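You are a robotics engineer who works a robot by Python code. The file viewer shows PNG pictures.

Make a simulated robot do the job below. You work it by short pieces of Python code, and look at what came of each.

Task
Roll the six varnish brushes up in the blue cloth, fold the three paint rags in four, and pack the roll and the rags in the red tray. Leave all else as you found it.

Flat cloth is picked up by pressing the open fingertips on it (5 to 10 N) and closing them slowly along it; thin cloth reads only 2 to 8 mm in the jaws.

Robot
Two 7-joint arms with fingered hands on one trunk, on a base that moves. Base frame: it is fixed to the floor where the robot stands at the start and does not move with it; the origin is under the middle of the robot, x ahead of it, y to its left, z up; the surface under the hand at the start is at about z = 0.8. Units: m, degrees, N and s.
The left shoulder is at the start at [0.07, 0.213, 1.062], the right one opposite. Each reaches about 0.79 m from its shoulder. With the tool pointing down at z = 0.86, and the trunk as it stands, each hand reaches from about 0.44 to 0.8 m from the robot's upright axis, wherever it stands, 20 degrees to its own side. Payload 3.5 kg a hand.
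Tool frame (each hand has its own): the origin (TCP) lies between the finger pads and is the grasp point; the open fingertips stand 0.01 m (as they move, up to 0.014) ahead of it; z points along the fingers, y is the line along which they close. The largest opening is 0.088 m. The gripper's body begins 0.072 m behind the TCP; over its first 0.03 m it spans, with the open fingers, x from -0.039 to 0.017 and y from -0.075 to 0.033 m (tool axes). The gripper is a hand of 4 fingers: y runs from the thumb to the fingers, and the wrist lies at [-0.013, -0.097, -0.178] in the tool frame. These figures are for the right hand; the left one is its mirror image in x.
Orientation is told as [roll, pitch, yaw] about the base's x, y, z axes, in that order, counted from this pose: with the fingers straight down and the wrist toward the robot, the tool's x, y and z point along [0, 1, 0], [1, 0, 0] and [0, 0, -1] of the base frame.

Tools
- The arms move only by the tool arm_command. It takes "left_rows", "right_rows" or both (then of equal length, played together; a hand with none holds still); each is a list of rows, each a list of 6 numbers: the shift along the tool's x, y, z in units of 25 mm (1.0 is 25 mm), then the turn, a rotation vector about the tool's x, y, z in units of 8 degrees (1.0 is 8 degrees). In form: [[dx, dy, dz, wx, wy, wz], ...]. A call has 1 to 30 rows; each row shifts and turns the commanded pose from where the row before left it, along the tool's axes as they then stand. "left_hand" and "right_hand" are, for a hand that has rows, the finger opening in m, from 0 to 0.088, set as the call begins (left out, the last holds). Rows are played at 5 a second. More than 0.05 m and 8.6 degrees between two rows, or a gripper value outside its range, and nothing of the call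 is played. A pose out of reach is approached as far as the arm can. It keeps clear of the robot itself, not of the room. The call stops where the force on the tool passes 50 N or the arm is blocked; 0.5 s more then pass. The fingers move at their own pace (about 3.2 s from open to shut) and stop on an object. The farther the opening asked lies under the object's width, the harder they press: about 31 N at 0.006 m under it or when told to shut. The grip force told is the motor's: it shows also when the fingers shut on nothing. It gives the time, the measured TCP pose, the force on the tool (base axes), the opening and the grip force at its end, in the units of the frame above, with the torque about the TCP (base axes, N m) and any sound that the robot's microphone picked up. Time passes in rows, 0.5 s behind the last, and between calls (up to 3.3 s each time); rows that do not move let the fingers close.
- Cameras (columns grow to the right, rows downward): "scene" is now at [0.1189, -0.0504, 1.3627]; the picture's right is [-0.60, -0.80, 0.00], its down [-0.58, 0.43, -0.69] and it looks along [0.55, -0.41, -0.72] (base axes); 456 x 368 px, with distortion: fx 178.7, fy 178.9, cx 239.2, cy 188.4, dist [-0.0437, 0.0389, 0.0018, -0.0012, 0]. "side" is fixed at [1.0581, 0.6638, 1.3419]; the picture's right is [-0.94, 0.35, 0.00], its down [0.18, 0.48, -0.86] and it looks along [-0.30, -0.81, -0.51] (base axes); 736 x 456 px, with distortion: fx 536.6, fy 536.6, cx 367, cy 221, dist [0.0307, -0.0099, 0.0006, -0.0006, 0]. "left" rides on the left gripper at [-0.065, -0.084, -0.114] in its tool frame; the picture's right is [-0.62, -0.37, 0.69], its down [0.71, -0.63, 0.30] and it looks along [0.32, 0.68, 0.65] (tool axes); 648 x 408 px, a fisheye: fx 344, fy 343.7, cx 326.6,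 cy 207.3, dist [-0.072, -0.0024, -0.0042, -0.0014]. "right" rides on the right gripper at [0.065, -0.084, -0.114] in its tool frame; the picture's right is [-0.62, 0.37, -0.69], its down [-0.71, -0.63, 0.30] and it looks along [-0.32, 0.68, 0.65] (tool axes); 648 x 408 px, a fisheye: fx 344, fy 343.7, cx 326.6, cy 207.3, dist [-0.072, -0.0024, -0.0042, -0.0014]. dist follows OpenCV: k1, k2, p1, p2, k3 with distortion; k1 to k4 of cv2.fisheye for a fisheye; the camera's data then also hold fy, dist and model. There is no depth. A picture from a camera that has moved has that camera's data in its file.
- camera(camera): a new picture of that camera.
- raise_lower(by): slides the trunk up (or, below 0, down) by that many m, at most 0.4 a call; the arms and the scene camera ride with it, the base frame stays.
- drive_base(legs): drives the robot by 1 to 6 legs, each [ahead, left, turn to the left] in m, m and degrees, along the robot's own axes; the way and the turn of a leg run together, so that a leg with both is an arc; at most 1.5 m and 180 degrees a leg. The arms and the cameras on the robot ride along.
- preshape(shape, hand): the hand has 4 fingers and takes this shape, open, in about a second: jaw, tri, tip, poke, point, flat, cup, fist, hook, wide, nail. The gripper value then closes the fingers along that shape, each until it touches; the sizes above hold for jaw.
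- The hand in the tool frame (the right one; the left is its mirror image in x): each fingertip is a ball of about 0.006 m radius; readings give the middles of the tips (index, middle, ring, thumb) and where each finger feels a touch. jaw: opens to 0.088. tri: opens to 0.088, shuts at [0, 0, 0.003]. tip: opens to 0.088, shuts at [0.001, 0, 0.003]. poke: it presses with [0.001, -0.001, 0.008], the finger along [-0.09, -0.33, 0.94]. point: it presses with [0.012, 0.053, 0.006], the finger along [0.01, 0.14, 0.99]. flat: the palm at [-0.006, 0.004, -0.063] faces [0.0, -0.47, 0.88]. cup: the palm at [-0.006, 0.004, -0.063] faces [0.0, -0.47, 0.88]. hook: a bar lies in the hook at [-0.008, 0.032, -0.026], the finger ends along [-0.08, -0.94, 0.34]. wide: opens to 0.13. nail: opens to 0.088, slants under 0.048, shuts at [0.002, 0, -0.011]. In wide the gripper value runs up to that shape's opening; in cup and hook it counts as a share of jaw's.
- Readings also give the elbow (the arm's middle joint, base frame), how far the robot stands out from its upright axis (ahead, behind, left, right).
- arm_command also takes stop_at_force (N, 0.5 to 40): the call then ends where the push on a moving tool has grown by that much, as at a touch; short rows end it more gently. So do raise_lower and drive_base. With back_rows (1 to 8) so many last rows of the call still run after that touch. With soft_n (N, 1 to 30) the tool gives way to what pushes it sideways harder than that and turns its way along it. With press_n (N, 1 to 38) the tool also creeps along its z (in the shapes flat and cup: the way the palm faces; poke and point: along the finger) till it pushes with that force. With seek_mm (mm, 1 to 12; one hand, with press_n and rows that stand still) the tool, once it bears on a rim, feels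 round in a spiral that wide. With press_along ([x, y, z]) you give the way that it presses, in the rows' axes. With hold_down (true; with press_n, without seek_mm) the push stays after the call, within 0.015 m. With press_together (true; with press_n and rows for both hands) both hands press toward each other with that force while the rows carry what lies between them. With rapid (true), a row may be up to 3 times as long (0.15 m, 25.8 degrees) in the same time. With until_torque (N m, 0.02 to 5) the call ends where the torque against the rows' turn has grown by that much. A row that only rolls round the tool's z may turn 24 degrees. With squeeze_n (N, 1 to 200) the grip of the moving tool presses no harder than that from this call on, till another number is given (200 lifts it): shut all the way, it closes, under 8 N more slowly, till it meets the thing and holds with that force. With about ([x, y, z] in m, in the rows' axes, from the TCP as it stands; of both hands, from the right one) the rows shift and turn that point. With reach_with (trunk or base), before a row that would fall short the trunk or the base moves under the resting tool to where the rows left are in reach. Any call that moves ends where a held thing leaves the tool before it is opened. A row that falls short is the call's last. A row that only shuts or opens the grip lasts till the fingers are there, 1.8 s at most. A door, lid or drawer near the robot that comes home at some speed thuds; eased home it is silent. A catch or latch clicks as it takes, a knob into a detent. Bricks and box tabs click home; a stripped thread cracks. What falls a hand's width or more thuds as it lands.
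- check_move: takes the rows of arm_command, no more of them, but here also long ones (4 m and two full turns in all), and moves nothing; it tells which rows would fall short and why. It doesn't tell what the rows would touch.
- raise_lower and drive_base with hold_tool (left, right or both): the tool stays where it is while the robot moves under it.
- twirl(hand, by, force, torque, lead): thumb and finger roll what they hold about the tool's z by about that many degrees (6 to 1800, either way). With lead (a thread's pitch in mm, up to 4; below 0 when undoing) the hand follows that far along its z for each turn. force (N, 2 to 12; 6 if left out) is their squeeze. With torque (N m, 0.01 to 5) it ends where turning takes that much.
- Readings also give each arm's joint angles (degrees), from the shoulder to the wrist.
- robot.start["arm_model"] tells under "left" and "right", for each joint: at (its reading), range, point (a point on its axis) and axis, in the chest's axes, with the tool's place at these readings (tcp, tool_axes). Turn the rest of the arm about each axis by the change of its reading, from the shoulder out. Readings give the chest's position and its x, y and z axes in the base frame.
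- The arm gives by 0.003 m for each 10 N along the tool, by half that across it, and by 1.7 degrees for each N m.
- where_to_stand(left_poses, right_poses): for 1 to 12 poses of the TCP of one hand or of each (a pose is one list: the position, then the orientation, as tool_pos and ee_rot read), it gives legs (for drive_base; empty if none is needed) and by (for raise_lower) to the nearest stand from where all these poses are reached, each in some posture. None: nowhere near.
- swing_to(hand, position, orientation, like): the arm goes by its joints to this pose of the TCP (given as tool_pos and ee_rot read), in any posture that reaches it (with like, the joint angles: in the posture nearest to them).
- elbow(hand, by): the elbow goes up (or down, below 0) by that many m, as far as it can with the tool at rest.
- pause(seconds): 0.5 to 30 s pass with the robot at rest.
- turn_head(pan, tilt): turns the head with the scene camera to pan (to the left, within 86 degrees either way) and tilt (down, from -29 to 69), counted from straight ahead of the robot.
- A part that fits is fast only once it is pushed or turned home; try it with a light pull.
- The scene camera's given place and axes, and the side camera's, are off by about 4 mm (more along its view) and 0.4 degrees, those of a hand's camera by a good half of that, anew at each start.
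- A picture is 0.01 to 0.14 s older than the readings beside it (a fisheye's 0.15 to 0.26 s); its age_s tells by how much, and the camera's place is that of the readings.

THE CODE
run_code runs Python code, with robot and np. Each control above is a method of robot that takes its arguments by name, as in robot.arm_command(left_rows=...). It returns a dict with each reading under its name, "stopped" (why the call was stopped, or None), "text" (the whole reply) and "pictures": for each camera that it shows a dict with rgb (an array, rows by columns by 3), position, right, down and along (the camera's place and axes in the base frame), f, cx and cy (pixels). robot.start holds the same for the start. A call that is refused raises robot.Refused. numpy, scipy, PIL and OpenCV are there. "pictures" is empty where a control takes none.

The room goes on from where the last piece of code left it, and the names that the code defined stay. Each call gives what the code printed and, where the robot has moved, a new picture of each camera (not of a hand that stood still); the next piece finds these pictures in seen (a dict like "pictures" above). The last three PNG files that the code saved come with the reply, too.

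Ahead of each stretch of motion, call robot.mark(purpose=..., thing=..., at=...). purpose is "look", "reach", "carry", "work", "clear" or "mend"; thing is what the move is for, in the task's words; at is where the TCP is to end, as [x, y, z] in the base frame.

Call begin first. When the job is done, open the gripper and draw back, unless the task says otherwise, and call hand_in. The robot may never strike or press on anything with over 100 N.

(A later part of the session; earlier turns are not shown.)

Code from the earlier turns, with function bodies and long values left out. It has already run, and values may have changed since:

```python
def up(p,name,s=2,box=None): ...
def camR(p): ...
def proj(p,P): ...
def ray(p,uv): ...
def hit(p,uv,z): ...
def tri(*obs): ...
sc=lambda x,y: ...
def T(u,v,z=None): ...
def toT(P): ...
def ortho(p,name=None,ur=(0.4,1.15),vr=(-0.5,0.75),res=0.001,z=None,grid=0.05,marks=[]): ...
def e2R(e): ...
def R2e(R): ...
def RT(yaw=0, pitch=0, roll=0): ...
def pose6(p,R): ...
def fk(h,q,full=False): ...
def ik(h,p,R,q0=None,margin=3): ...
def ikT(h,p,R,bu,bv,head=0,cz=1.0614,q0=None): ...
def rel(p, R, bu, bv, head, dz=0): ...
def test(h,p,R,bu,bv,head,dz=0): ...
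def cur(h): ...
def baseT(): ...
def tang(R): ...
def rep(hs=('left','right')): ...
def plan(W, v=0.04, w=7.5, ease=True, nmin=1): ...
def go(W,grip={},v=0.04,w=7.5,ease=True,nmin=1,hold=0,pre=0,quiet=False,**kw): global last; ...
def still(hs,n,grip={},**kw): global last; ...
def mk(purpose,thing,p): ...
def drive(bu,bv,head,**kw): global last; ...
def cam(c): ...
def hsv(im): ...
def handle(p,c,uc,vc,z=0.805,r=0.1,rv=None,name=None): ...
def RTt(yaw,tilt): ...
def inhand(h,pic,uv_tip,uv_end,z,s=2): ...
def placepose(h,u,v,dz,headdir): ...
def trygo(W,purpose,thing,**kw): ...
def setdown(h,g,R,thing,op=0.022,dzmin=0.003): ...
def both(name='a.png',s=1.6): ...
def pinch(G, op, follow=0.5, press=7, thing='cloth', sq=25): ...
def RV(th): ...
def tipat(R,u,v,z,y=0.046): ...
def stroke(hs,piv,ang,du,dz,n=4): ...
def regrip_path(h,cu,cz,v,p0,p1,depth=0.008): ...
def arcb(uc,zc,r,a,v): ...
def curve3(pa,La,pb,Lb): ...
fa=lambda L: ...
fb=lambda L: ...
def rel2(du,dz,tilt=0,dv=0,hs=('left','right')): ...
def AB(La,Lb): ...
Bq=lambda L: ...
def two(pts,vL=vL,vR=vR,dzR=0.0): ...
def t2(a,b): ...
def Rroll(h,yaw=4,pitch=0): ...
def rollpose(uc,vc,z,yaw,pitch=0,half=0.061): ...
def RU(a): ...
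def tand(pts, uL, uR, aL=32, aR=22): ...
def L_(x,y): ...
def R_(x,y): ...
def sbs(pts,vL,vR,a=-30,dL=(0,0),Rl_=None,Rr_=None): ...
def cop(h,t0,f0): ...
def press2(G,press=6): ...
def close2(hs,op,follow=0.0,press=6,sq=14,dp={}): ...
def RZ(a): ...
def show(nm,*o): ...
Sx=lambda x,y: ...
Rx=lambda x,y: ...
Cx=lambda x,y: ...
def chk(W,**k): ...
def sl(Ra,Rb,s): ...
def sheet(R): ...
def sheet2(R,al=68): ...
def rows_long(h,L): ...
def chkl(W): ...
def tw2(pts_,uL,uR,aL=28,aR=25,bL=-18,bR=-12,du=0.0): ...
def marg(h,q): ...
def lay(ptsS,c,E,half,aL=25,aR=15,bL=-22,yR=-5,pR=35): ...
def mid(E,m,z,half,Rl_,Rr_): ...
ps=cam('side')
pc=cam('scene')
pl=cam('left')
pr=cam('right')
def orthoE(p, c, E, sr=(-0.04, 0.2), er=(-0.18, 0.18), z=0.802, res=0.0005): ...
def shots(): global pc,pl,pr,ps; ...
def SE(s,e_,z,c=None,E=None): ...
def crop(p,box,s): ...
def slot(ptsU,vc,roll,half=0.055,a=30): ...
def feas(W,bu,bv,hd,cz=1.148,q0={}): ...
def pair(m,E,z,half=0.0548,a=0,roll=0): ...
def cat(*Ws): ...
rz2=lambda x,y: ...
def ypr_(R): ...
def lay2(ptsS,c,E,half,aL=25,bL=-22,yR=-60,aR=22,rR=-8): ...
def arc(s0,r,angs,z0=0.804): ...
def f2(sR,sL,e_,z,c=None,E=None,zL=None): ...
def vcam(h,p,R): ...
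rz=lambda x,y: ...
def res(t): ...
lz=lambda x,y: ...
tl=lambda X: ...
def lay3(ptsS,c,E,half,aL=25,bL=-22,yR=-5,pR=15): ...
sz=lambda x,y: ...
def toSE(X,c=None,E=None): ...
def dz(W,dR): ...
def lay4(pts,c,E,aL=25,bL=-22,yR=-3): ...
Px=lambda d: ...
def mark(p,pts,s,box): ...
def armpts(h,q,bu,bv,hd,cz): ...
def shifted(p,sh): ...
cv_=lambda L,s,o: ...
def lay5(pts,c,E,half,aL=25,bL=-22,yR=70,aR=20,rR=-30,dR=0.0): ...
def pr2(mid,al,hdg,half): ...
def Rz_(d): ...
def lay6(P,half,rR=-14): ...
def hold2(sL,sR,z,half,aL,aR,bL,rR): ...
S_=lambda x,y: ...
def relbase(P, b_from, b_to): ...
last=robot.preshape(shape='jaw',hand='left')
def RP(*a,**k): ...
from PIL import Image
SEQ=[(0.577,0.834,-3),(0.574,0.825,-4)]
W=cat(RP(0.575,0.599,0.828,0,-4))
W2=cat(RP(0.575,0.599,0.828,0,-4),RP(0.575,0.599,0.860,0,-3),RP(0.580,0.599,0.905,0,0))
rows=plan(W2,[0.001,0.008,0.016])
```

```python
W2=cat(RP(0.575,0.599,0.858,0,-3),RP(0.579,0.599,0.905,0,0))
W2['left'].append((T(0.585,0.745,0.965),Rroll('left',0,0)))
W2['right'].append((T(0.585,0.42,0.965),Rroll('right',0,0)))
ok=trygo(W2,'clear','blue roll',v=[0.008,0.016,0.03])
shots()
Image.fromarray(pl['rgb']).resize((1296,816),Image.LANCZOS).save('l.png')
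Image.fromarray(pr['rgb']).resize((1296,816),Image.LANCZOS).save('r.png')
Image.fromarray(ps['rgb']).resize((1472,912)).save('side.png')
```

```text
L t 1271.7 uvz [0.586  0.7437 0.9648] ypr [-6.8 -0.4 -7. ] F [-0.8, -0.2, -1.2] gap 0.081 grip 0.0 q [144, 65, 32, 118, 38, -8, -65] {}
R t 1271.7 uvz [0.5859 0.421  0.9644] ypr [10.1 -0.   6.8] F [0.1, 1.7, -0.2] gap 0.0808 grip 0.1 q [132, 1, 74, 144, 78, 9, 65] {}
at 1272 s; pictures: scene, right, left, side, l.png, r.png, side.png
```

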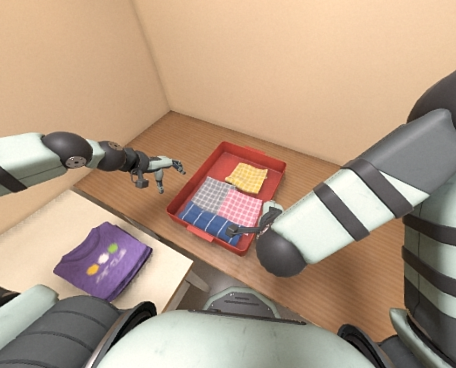

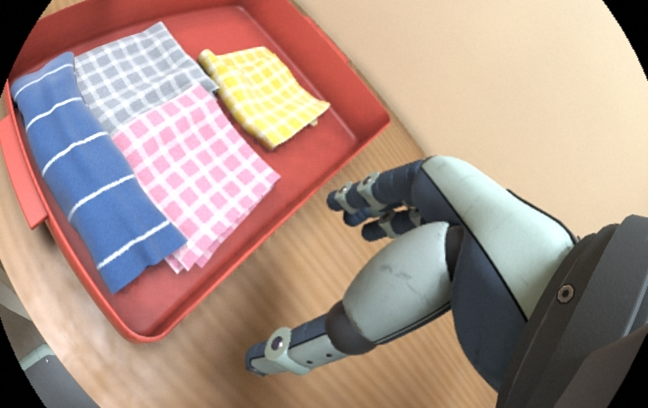

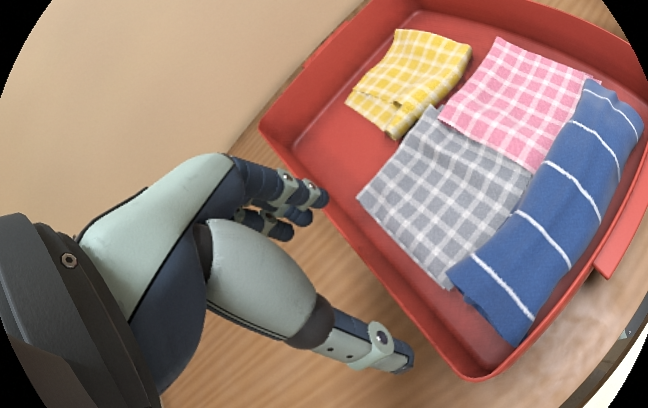

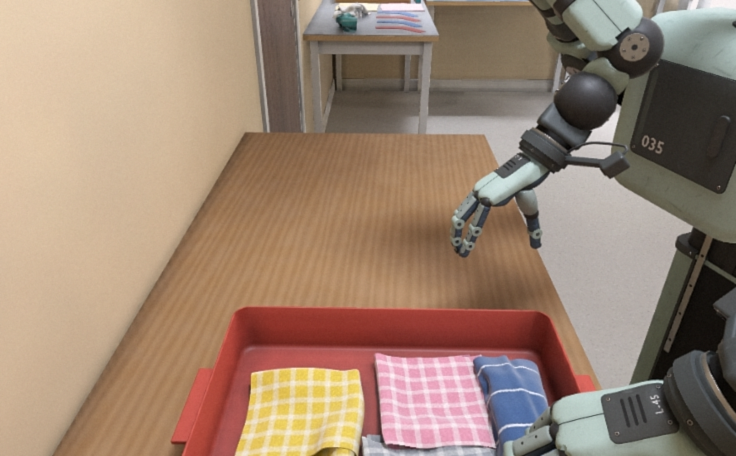

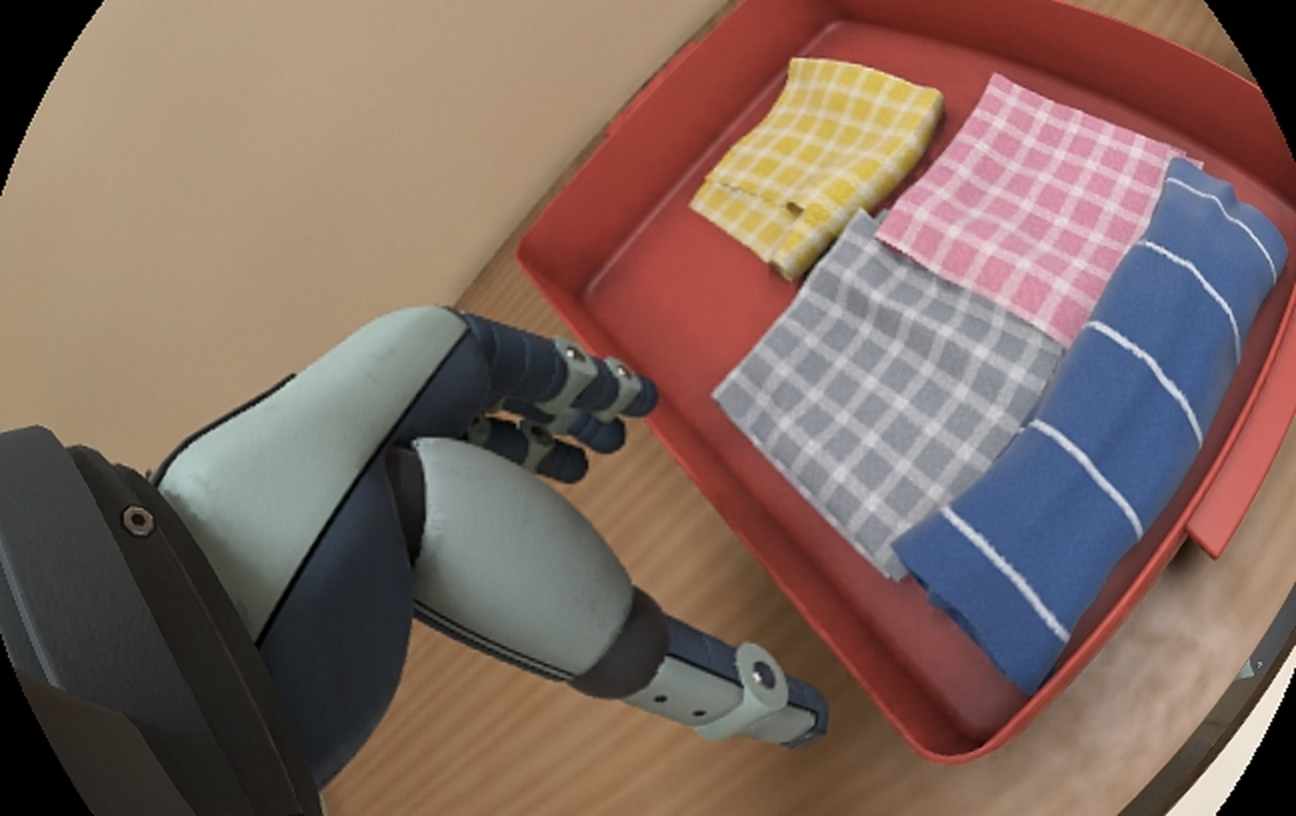

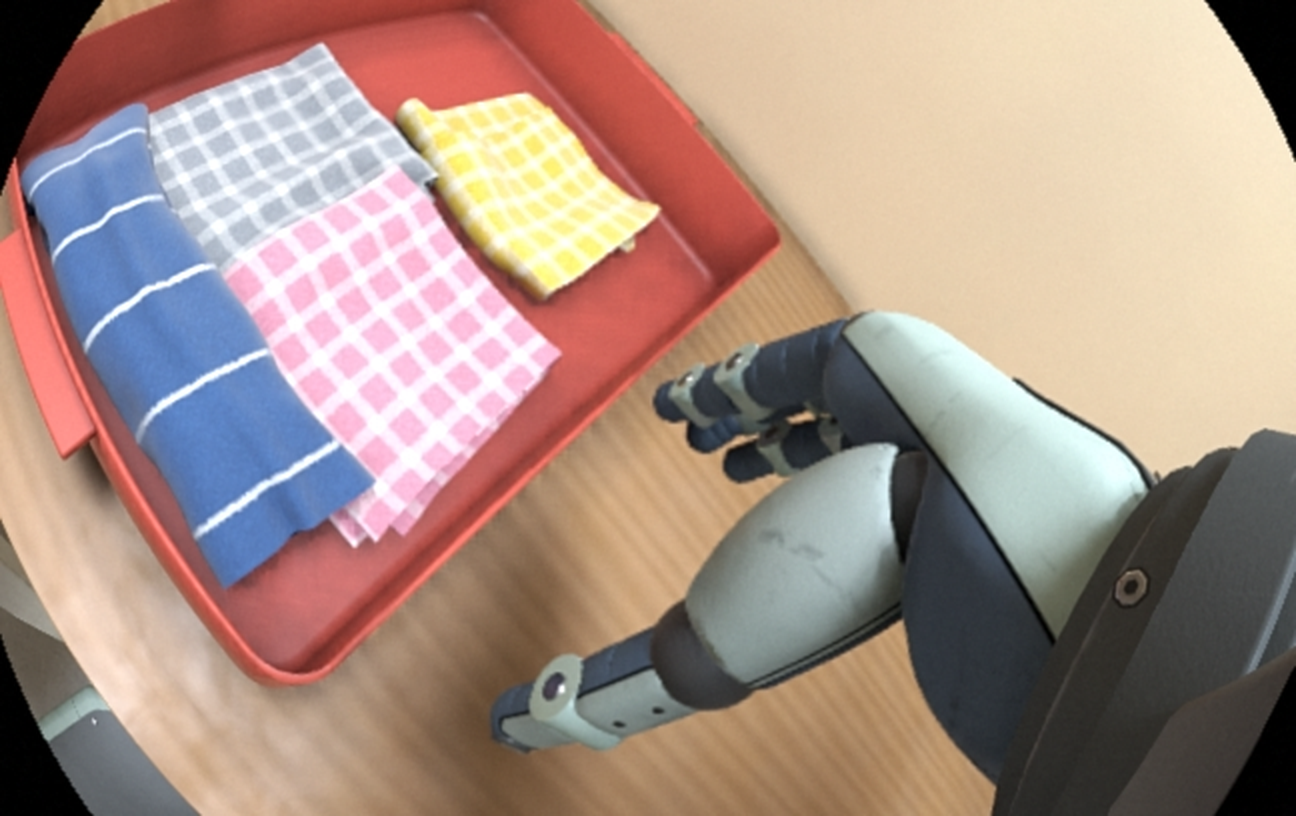

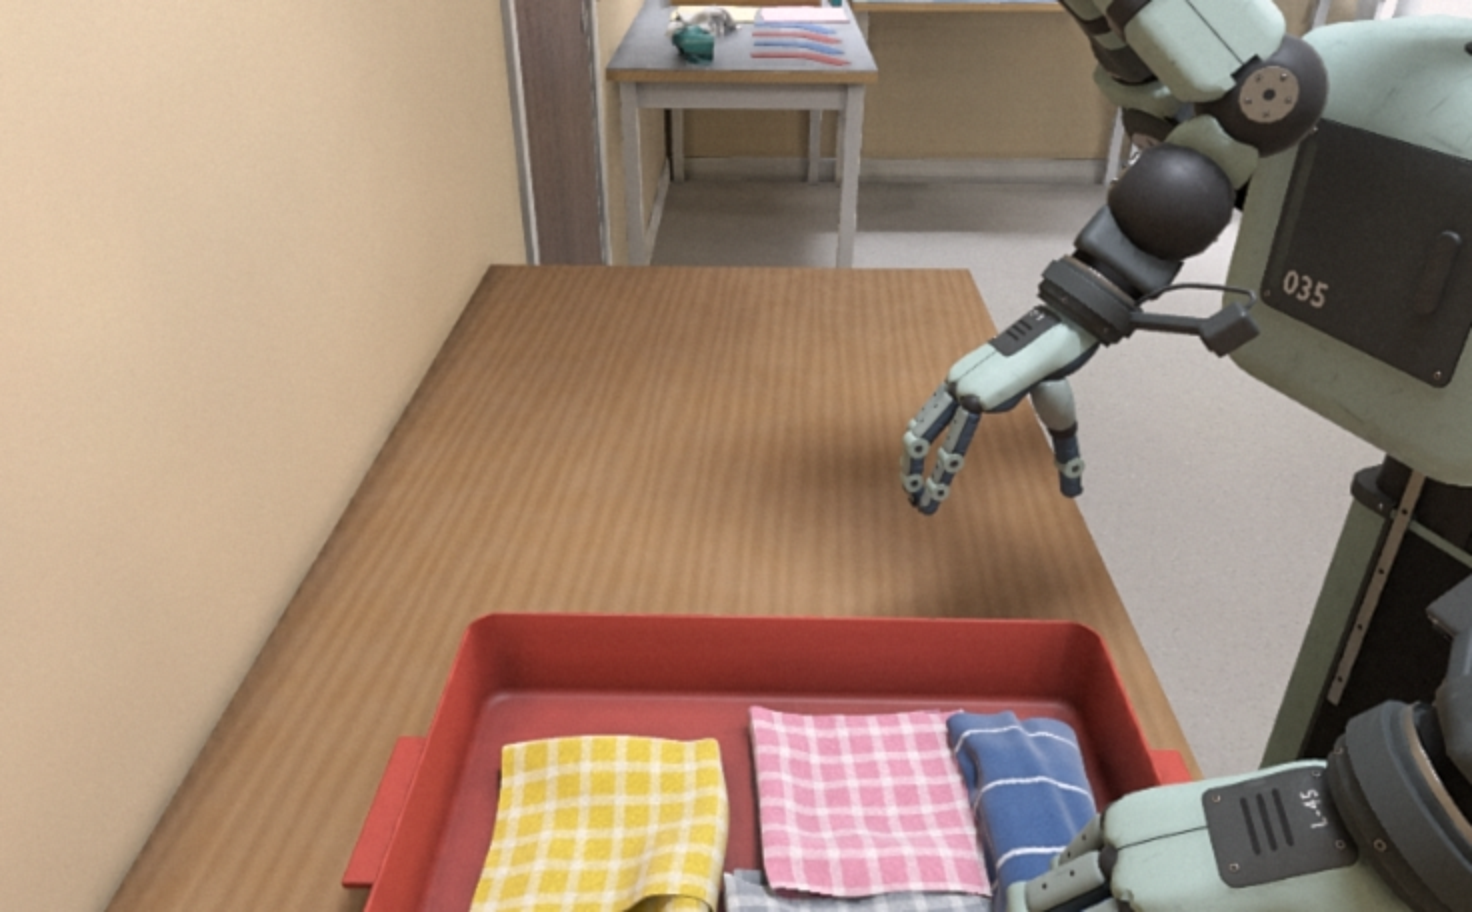

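```python
ortho(pl,'ol.png',(0.49,0.95),(0.42,0.78),0.0004,0.812)
ortho(pr,'or.png',(0.49,0.95),(0.42,0.78),0.0004,0.812)
up(pl,'yl.png',7,(335,15,485,150))
```

```text
at 1272 s; pictures: ol.png, or.png, yl.png
```

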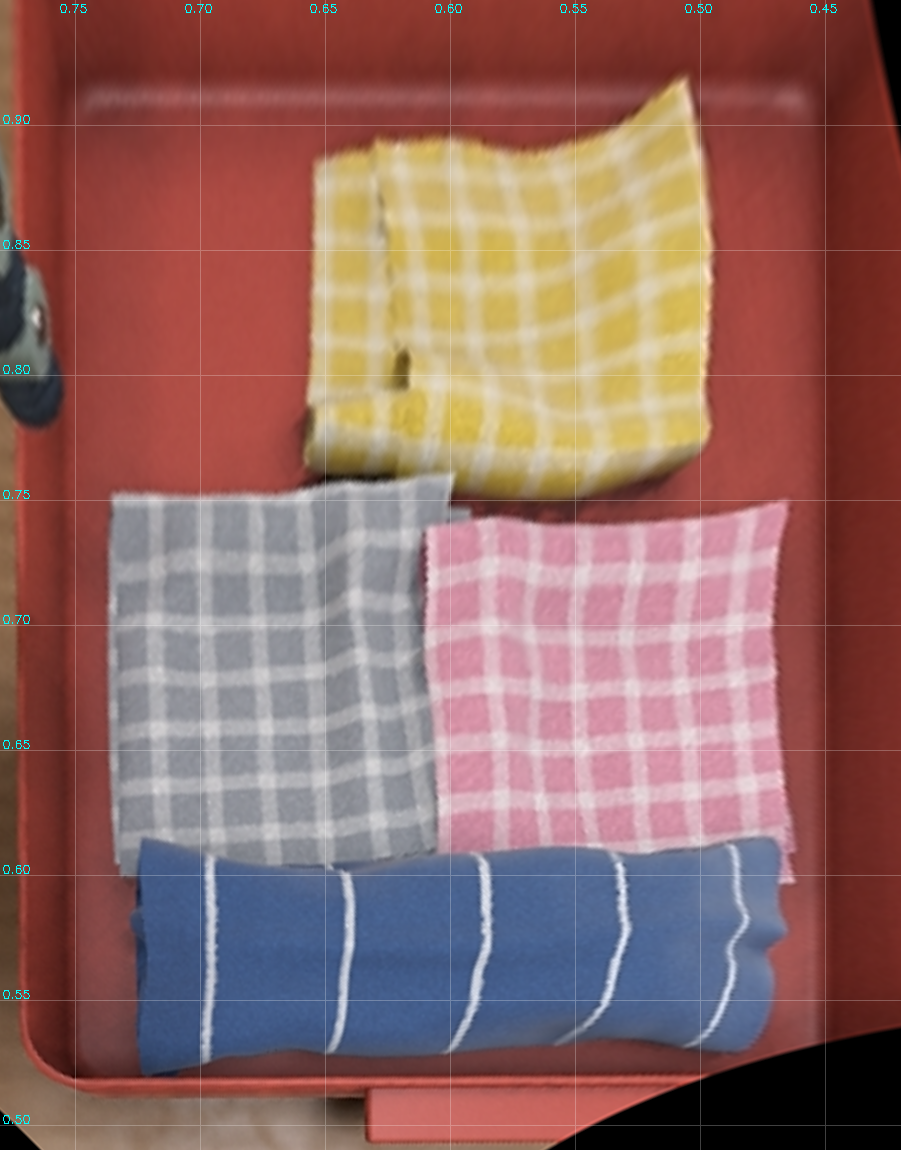

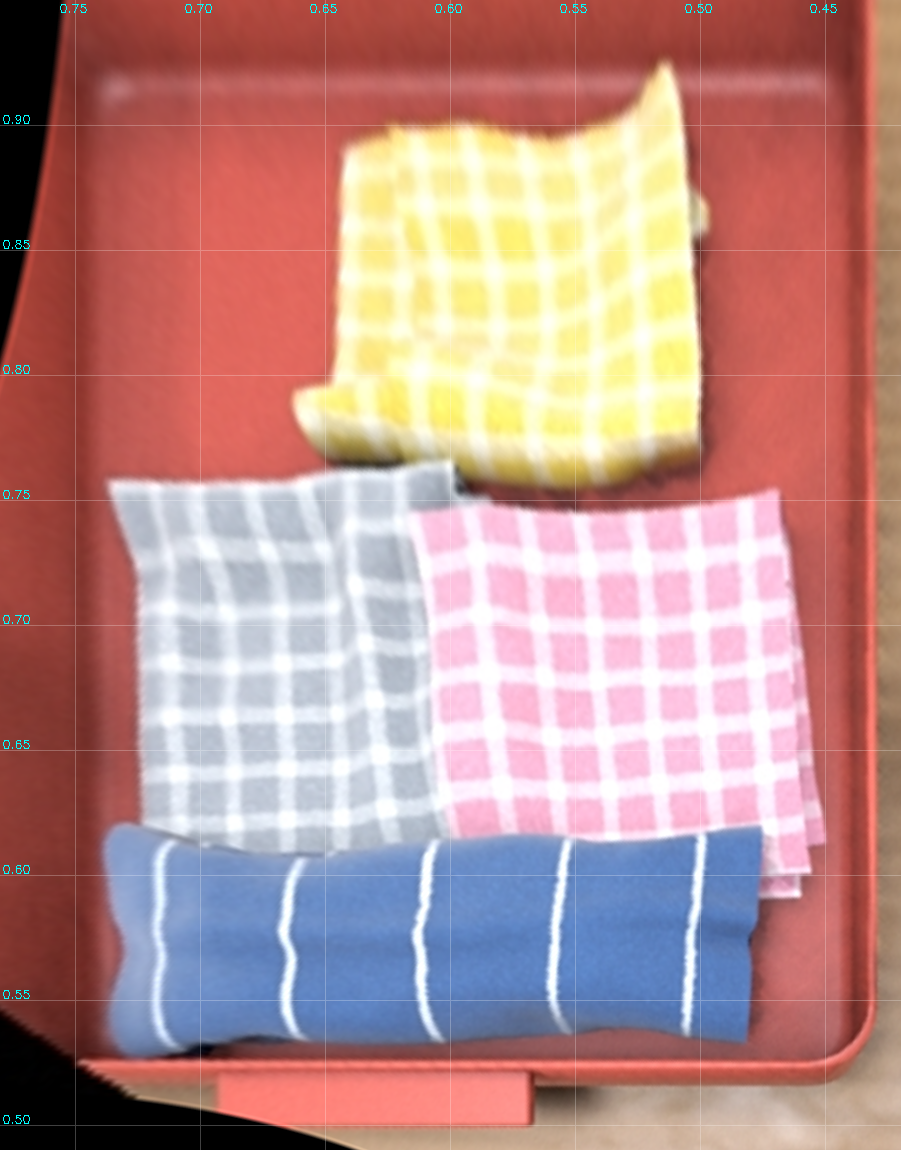

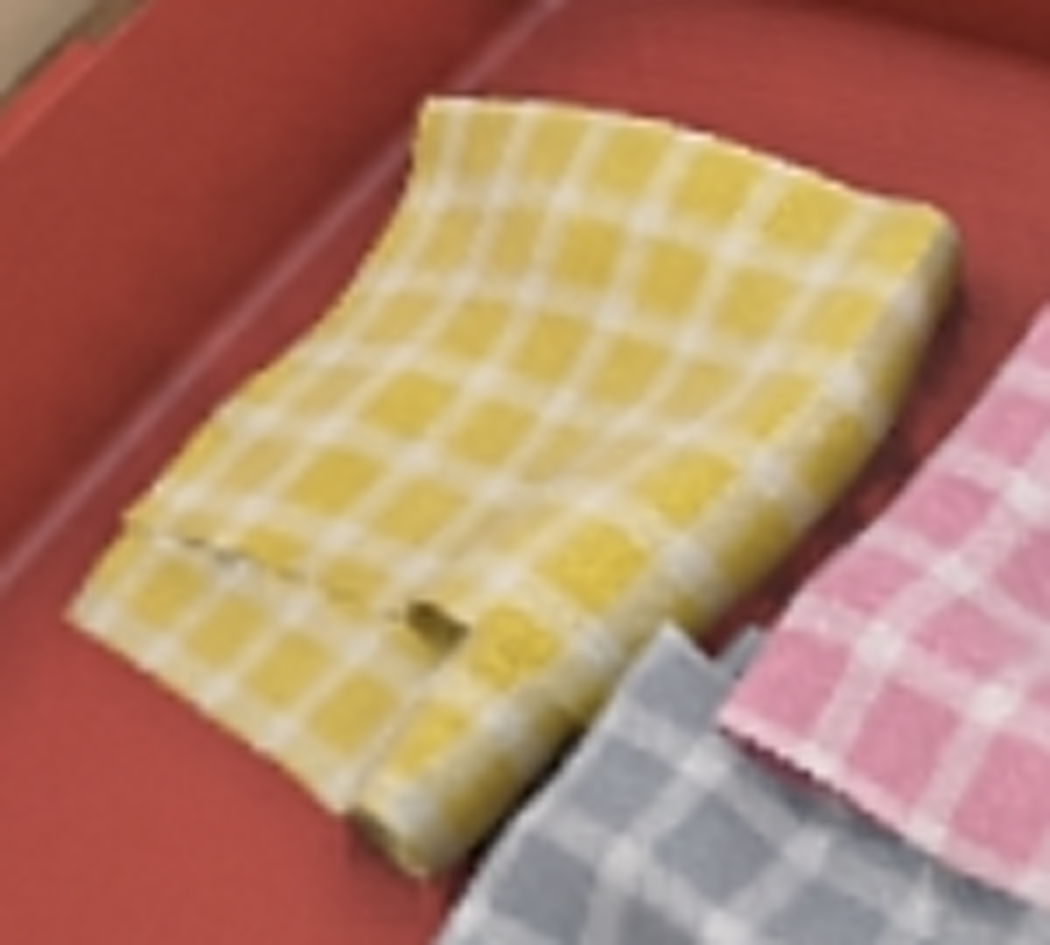

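```python
def t3(name,*obs):
    X,e=tri(*[(p,np.array(uv)/2) for p,uv in obs]); print(name,toT(X).round(3),np.round(e,4))
t3('far right',(pl,(791,59)),(pr,(658,207)),(ps,(503,745)))
t3('near right',(pl,(938,90)),(pr,(543,292)),(ps,(717,740)))
t3('near left top',(pl,(785,260)),(pr,(410,101)))
t3('far left top',(pl,(706,179)),(pr,(549,112)))
t3('far left low',(pl,(690,205)),(pr,(528,94)))
t3('gray far left',(pl,(713,397)),(pr,(322,44)))
t3('pink far right',(pl,(995,74)),(pr,(560,352)),(ps,(751,706)))
up(pr,'yr.png',8,(190,35,340,160))
up(ps,'ys.png',7,(225,355,385,456))
```

```text
far right [0.902 0.513 0.824] [0.0031 0.0027 0.0015]
near right [0.765 0.503 0.821] [0.0019 0.0013 0.0011]
near left top [0.772 0.651 0.822] [0.0032 0.0032]
far left top [0.914 0.627 0.797] [0.0015 0.0015]
far left low [0.91  0.65  0.795] [0.002 0.002]
gray far left [0.756 0.736 0.809] [0.0028 0.0028]
pink far right [0.743 0.47  0.82 ] [0.0026 0.003  0.0013]
at 1272 s; pictures: yr.png, ys.png
```

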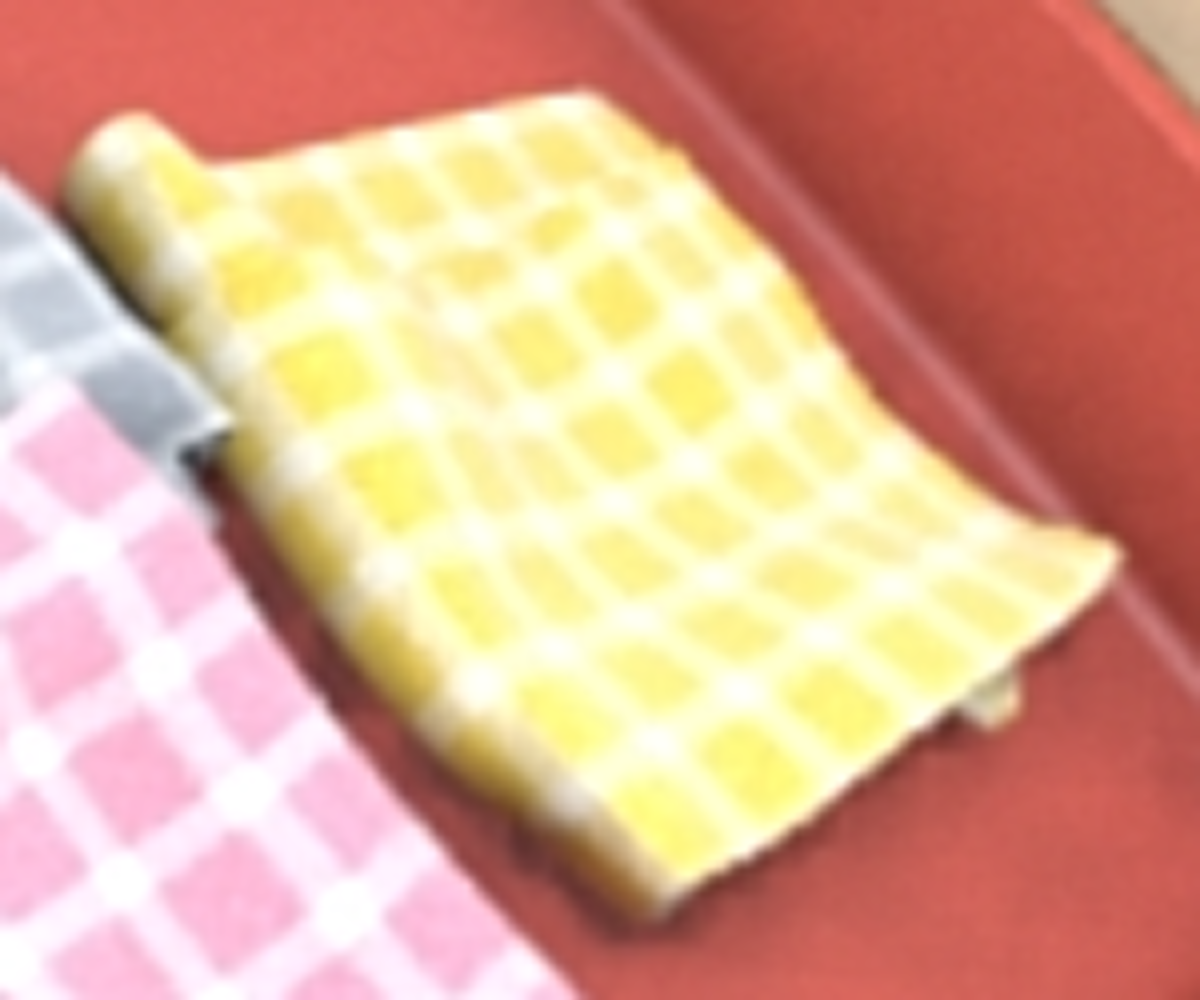

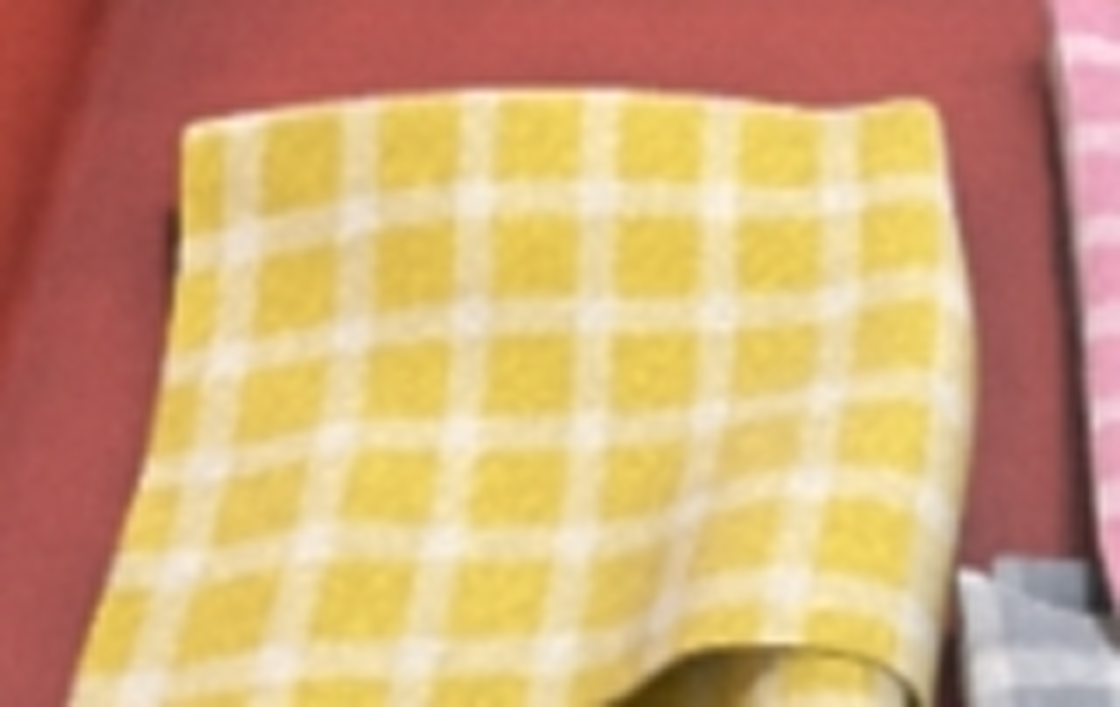

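```python
W3={'left':[(T(0.545,0.79,1.02),Rroll('left',10,12))],'right':[(T(0.60,0.30,1.02),Rroll('right',0,12))]}
ok=trygo(W3,'clear','red tray',v=0.03)
shots()
up(pc,'scene.png',3,(0,0,456,368))
up(pl,'l.png',2,(0,0,648,408))
up(pr,'r.png',2,(0,0,648,408))
```

```text
NOT MOVED: right hand would fall short: row 1, 2, 3, 4, 5 (row 1: joint 4 at its end (1 is at the shoulder); short by 0.024 m and 2.0 degrees; the last pose is in reach with the trunk moved by -0.2 m; with reach_with the robot looks for a place from which the rows are in reach)
left fingertips at the last pose, as now bent (base frame): [[0.839, 0.516, 1.027], [0.844, 0.529, 1.026], [0.848, 0.543, 1.028], [0.751, 0.551, 1.008]]
right fingertips at the last pose, as now bent (base frame): [[0.713, 0.054, 1.027], [0.713, 0.04, 1.026], [0.709, 0.026, 1.028], [0.619, 0.068, 1.009]]
at 1272 s; pictures: scene, side, scene.png, l.png, r.png
```

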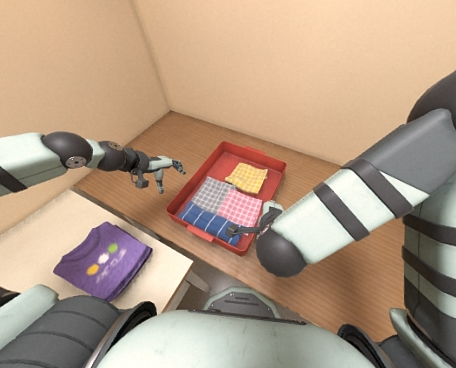

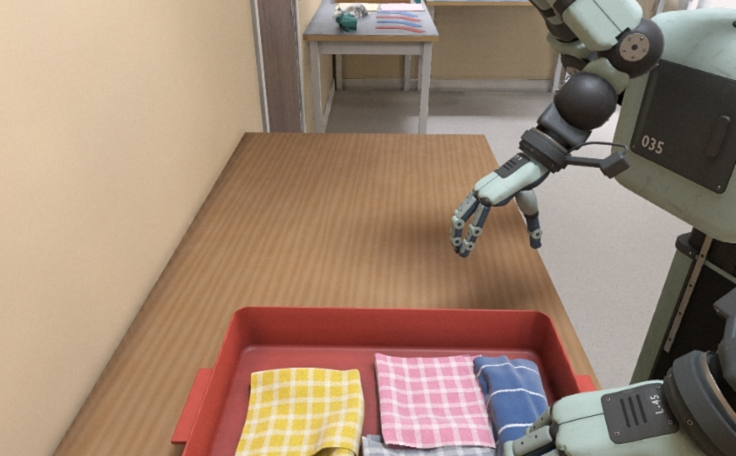

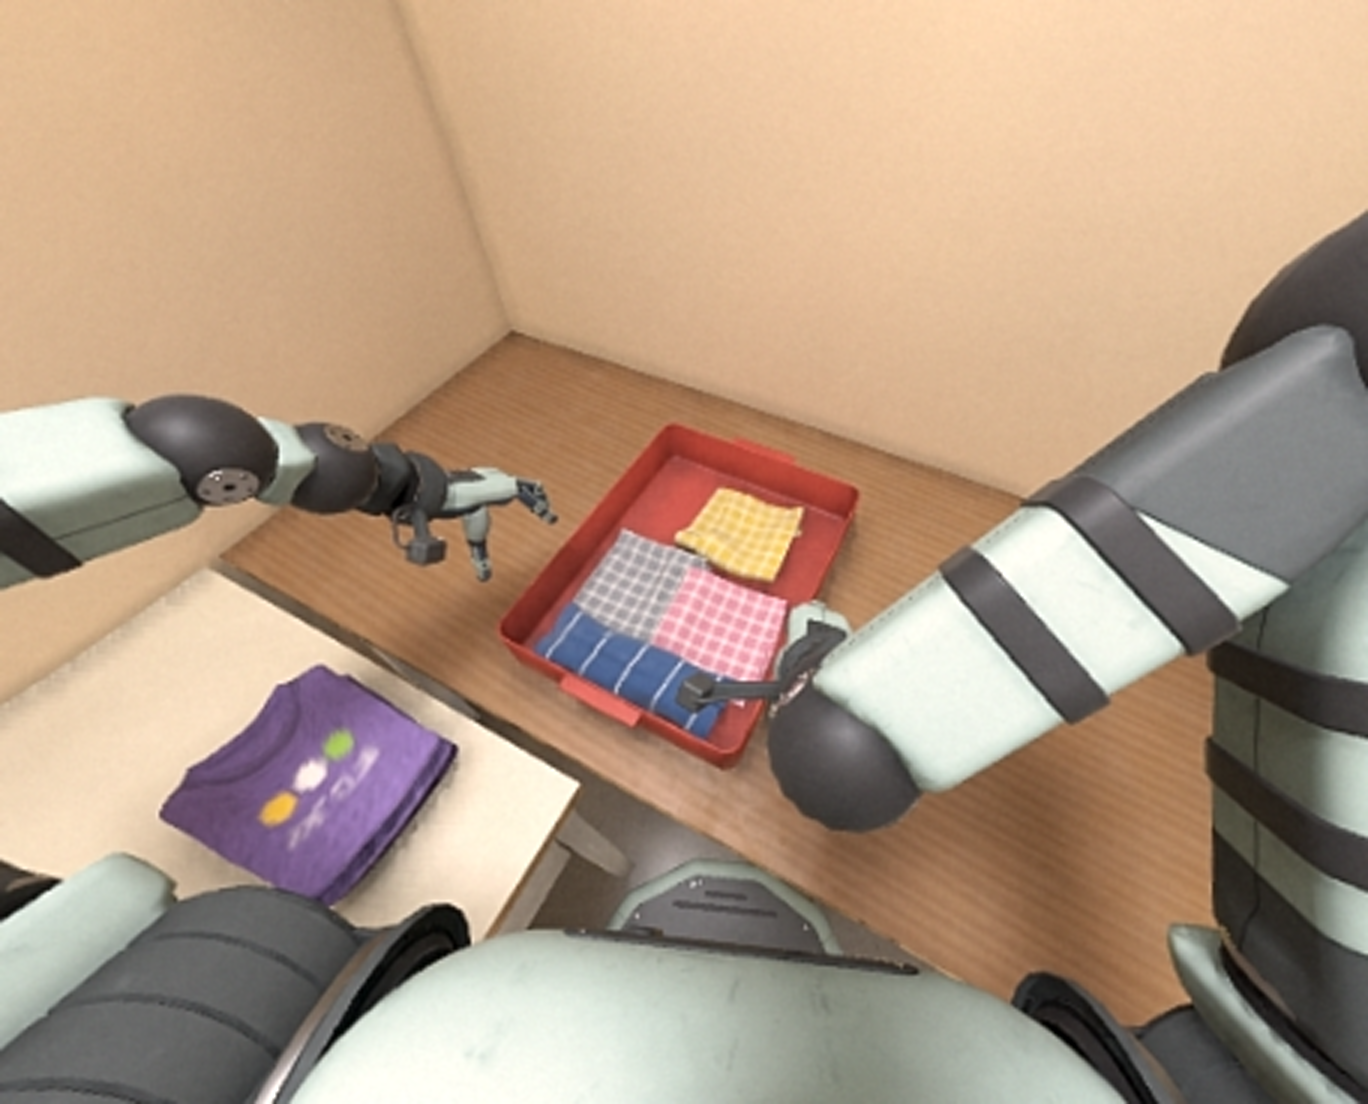

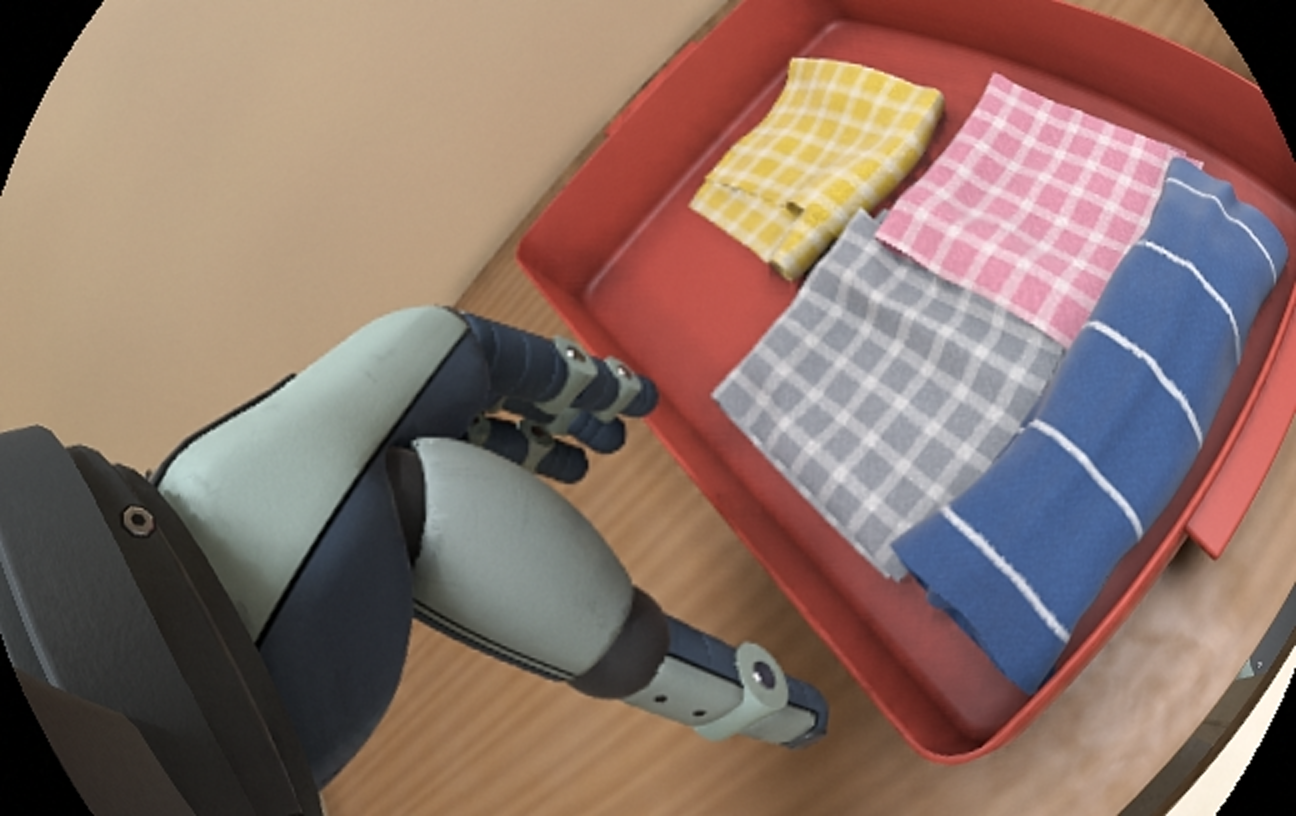

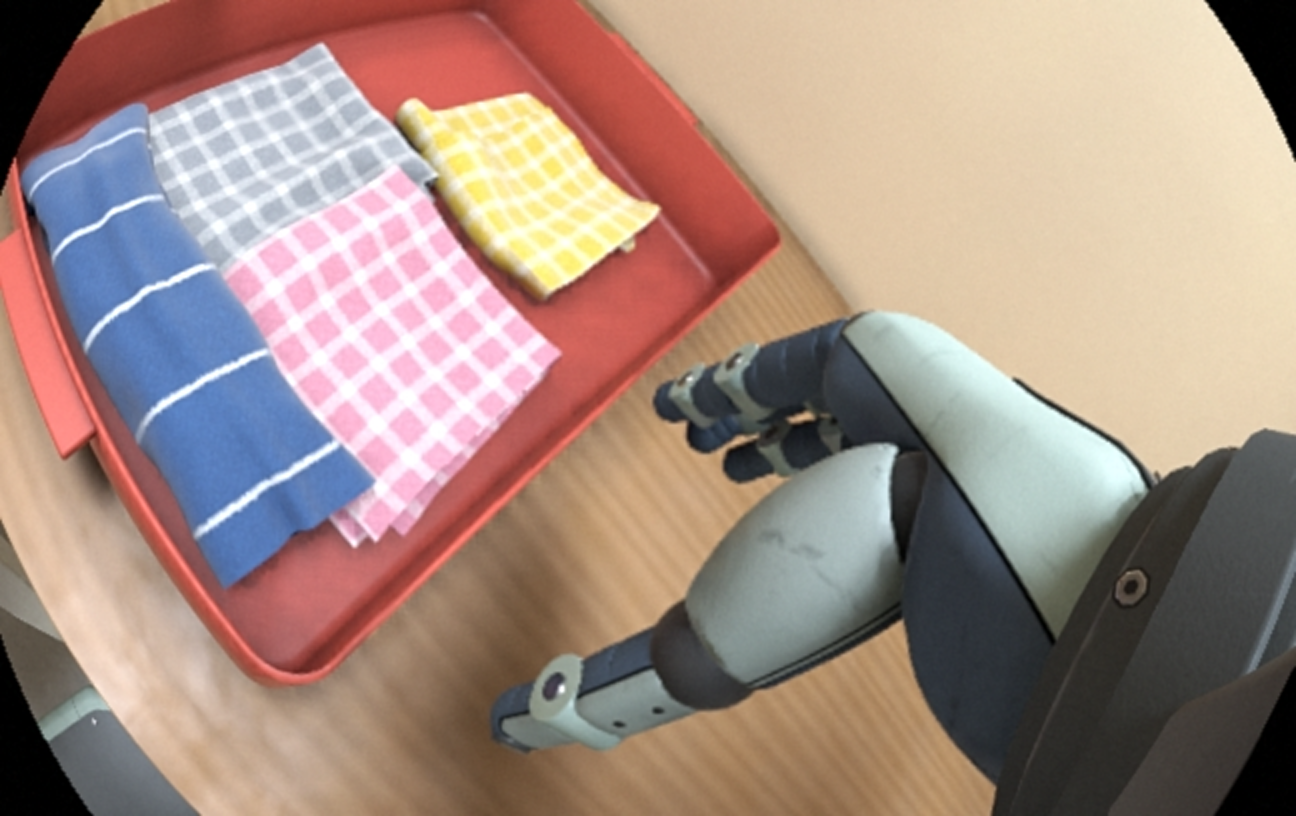

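```python
p,_=cur('right')
robot.mark(purpose='clear',thing='red tray',at=[float(p[0]),float(p[1]),float(p[2]+0.07)])
last=robot.raise_lower(by=0.07)
rep()
shots()
up(pc,'scene.png',3,(0,0,456,368))
up(pl,'l.png',2,(0,0,648,408))
up(pr,'r.png',2,(0,0,648,408))
```

```text
L t 1273.1 uvz [0.5857 0.7441 1.0341] ypr [-6.7 -0.4 -7.1] F [-0.6, -0.6, -1.0] gap 0.081 grip 0.0 q [144, 65, 33, 118, 38, -8, -65] {}
R t 1273.1 uvz [0.5861 0.4222 1.0346] ypr [10.1 -0.   6.8] F [0.2, 1.8, -0.1] gap 0.0808 grip 0.0 q [132, 1, 74, 144, 78, 9, 65] {}
at 1273 s; pictures: scene, right, left, side, scene.png, l.png, r.png
```

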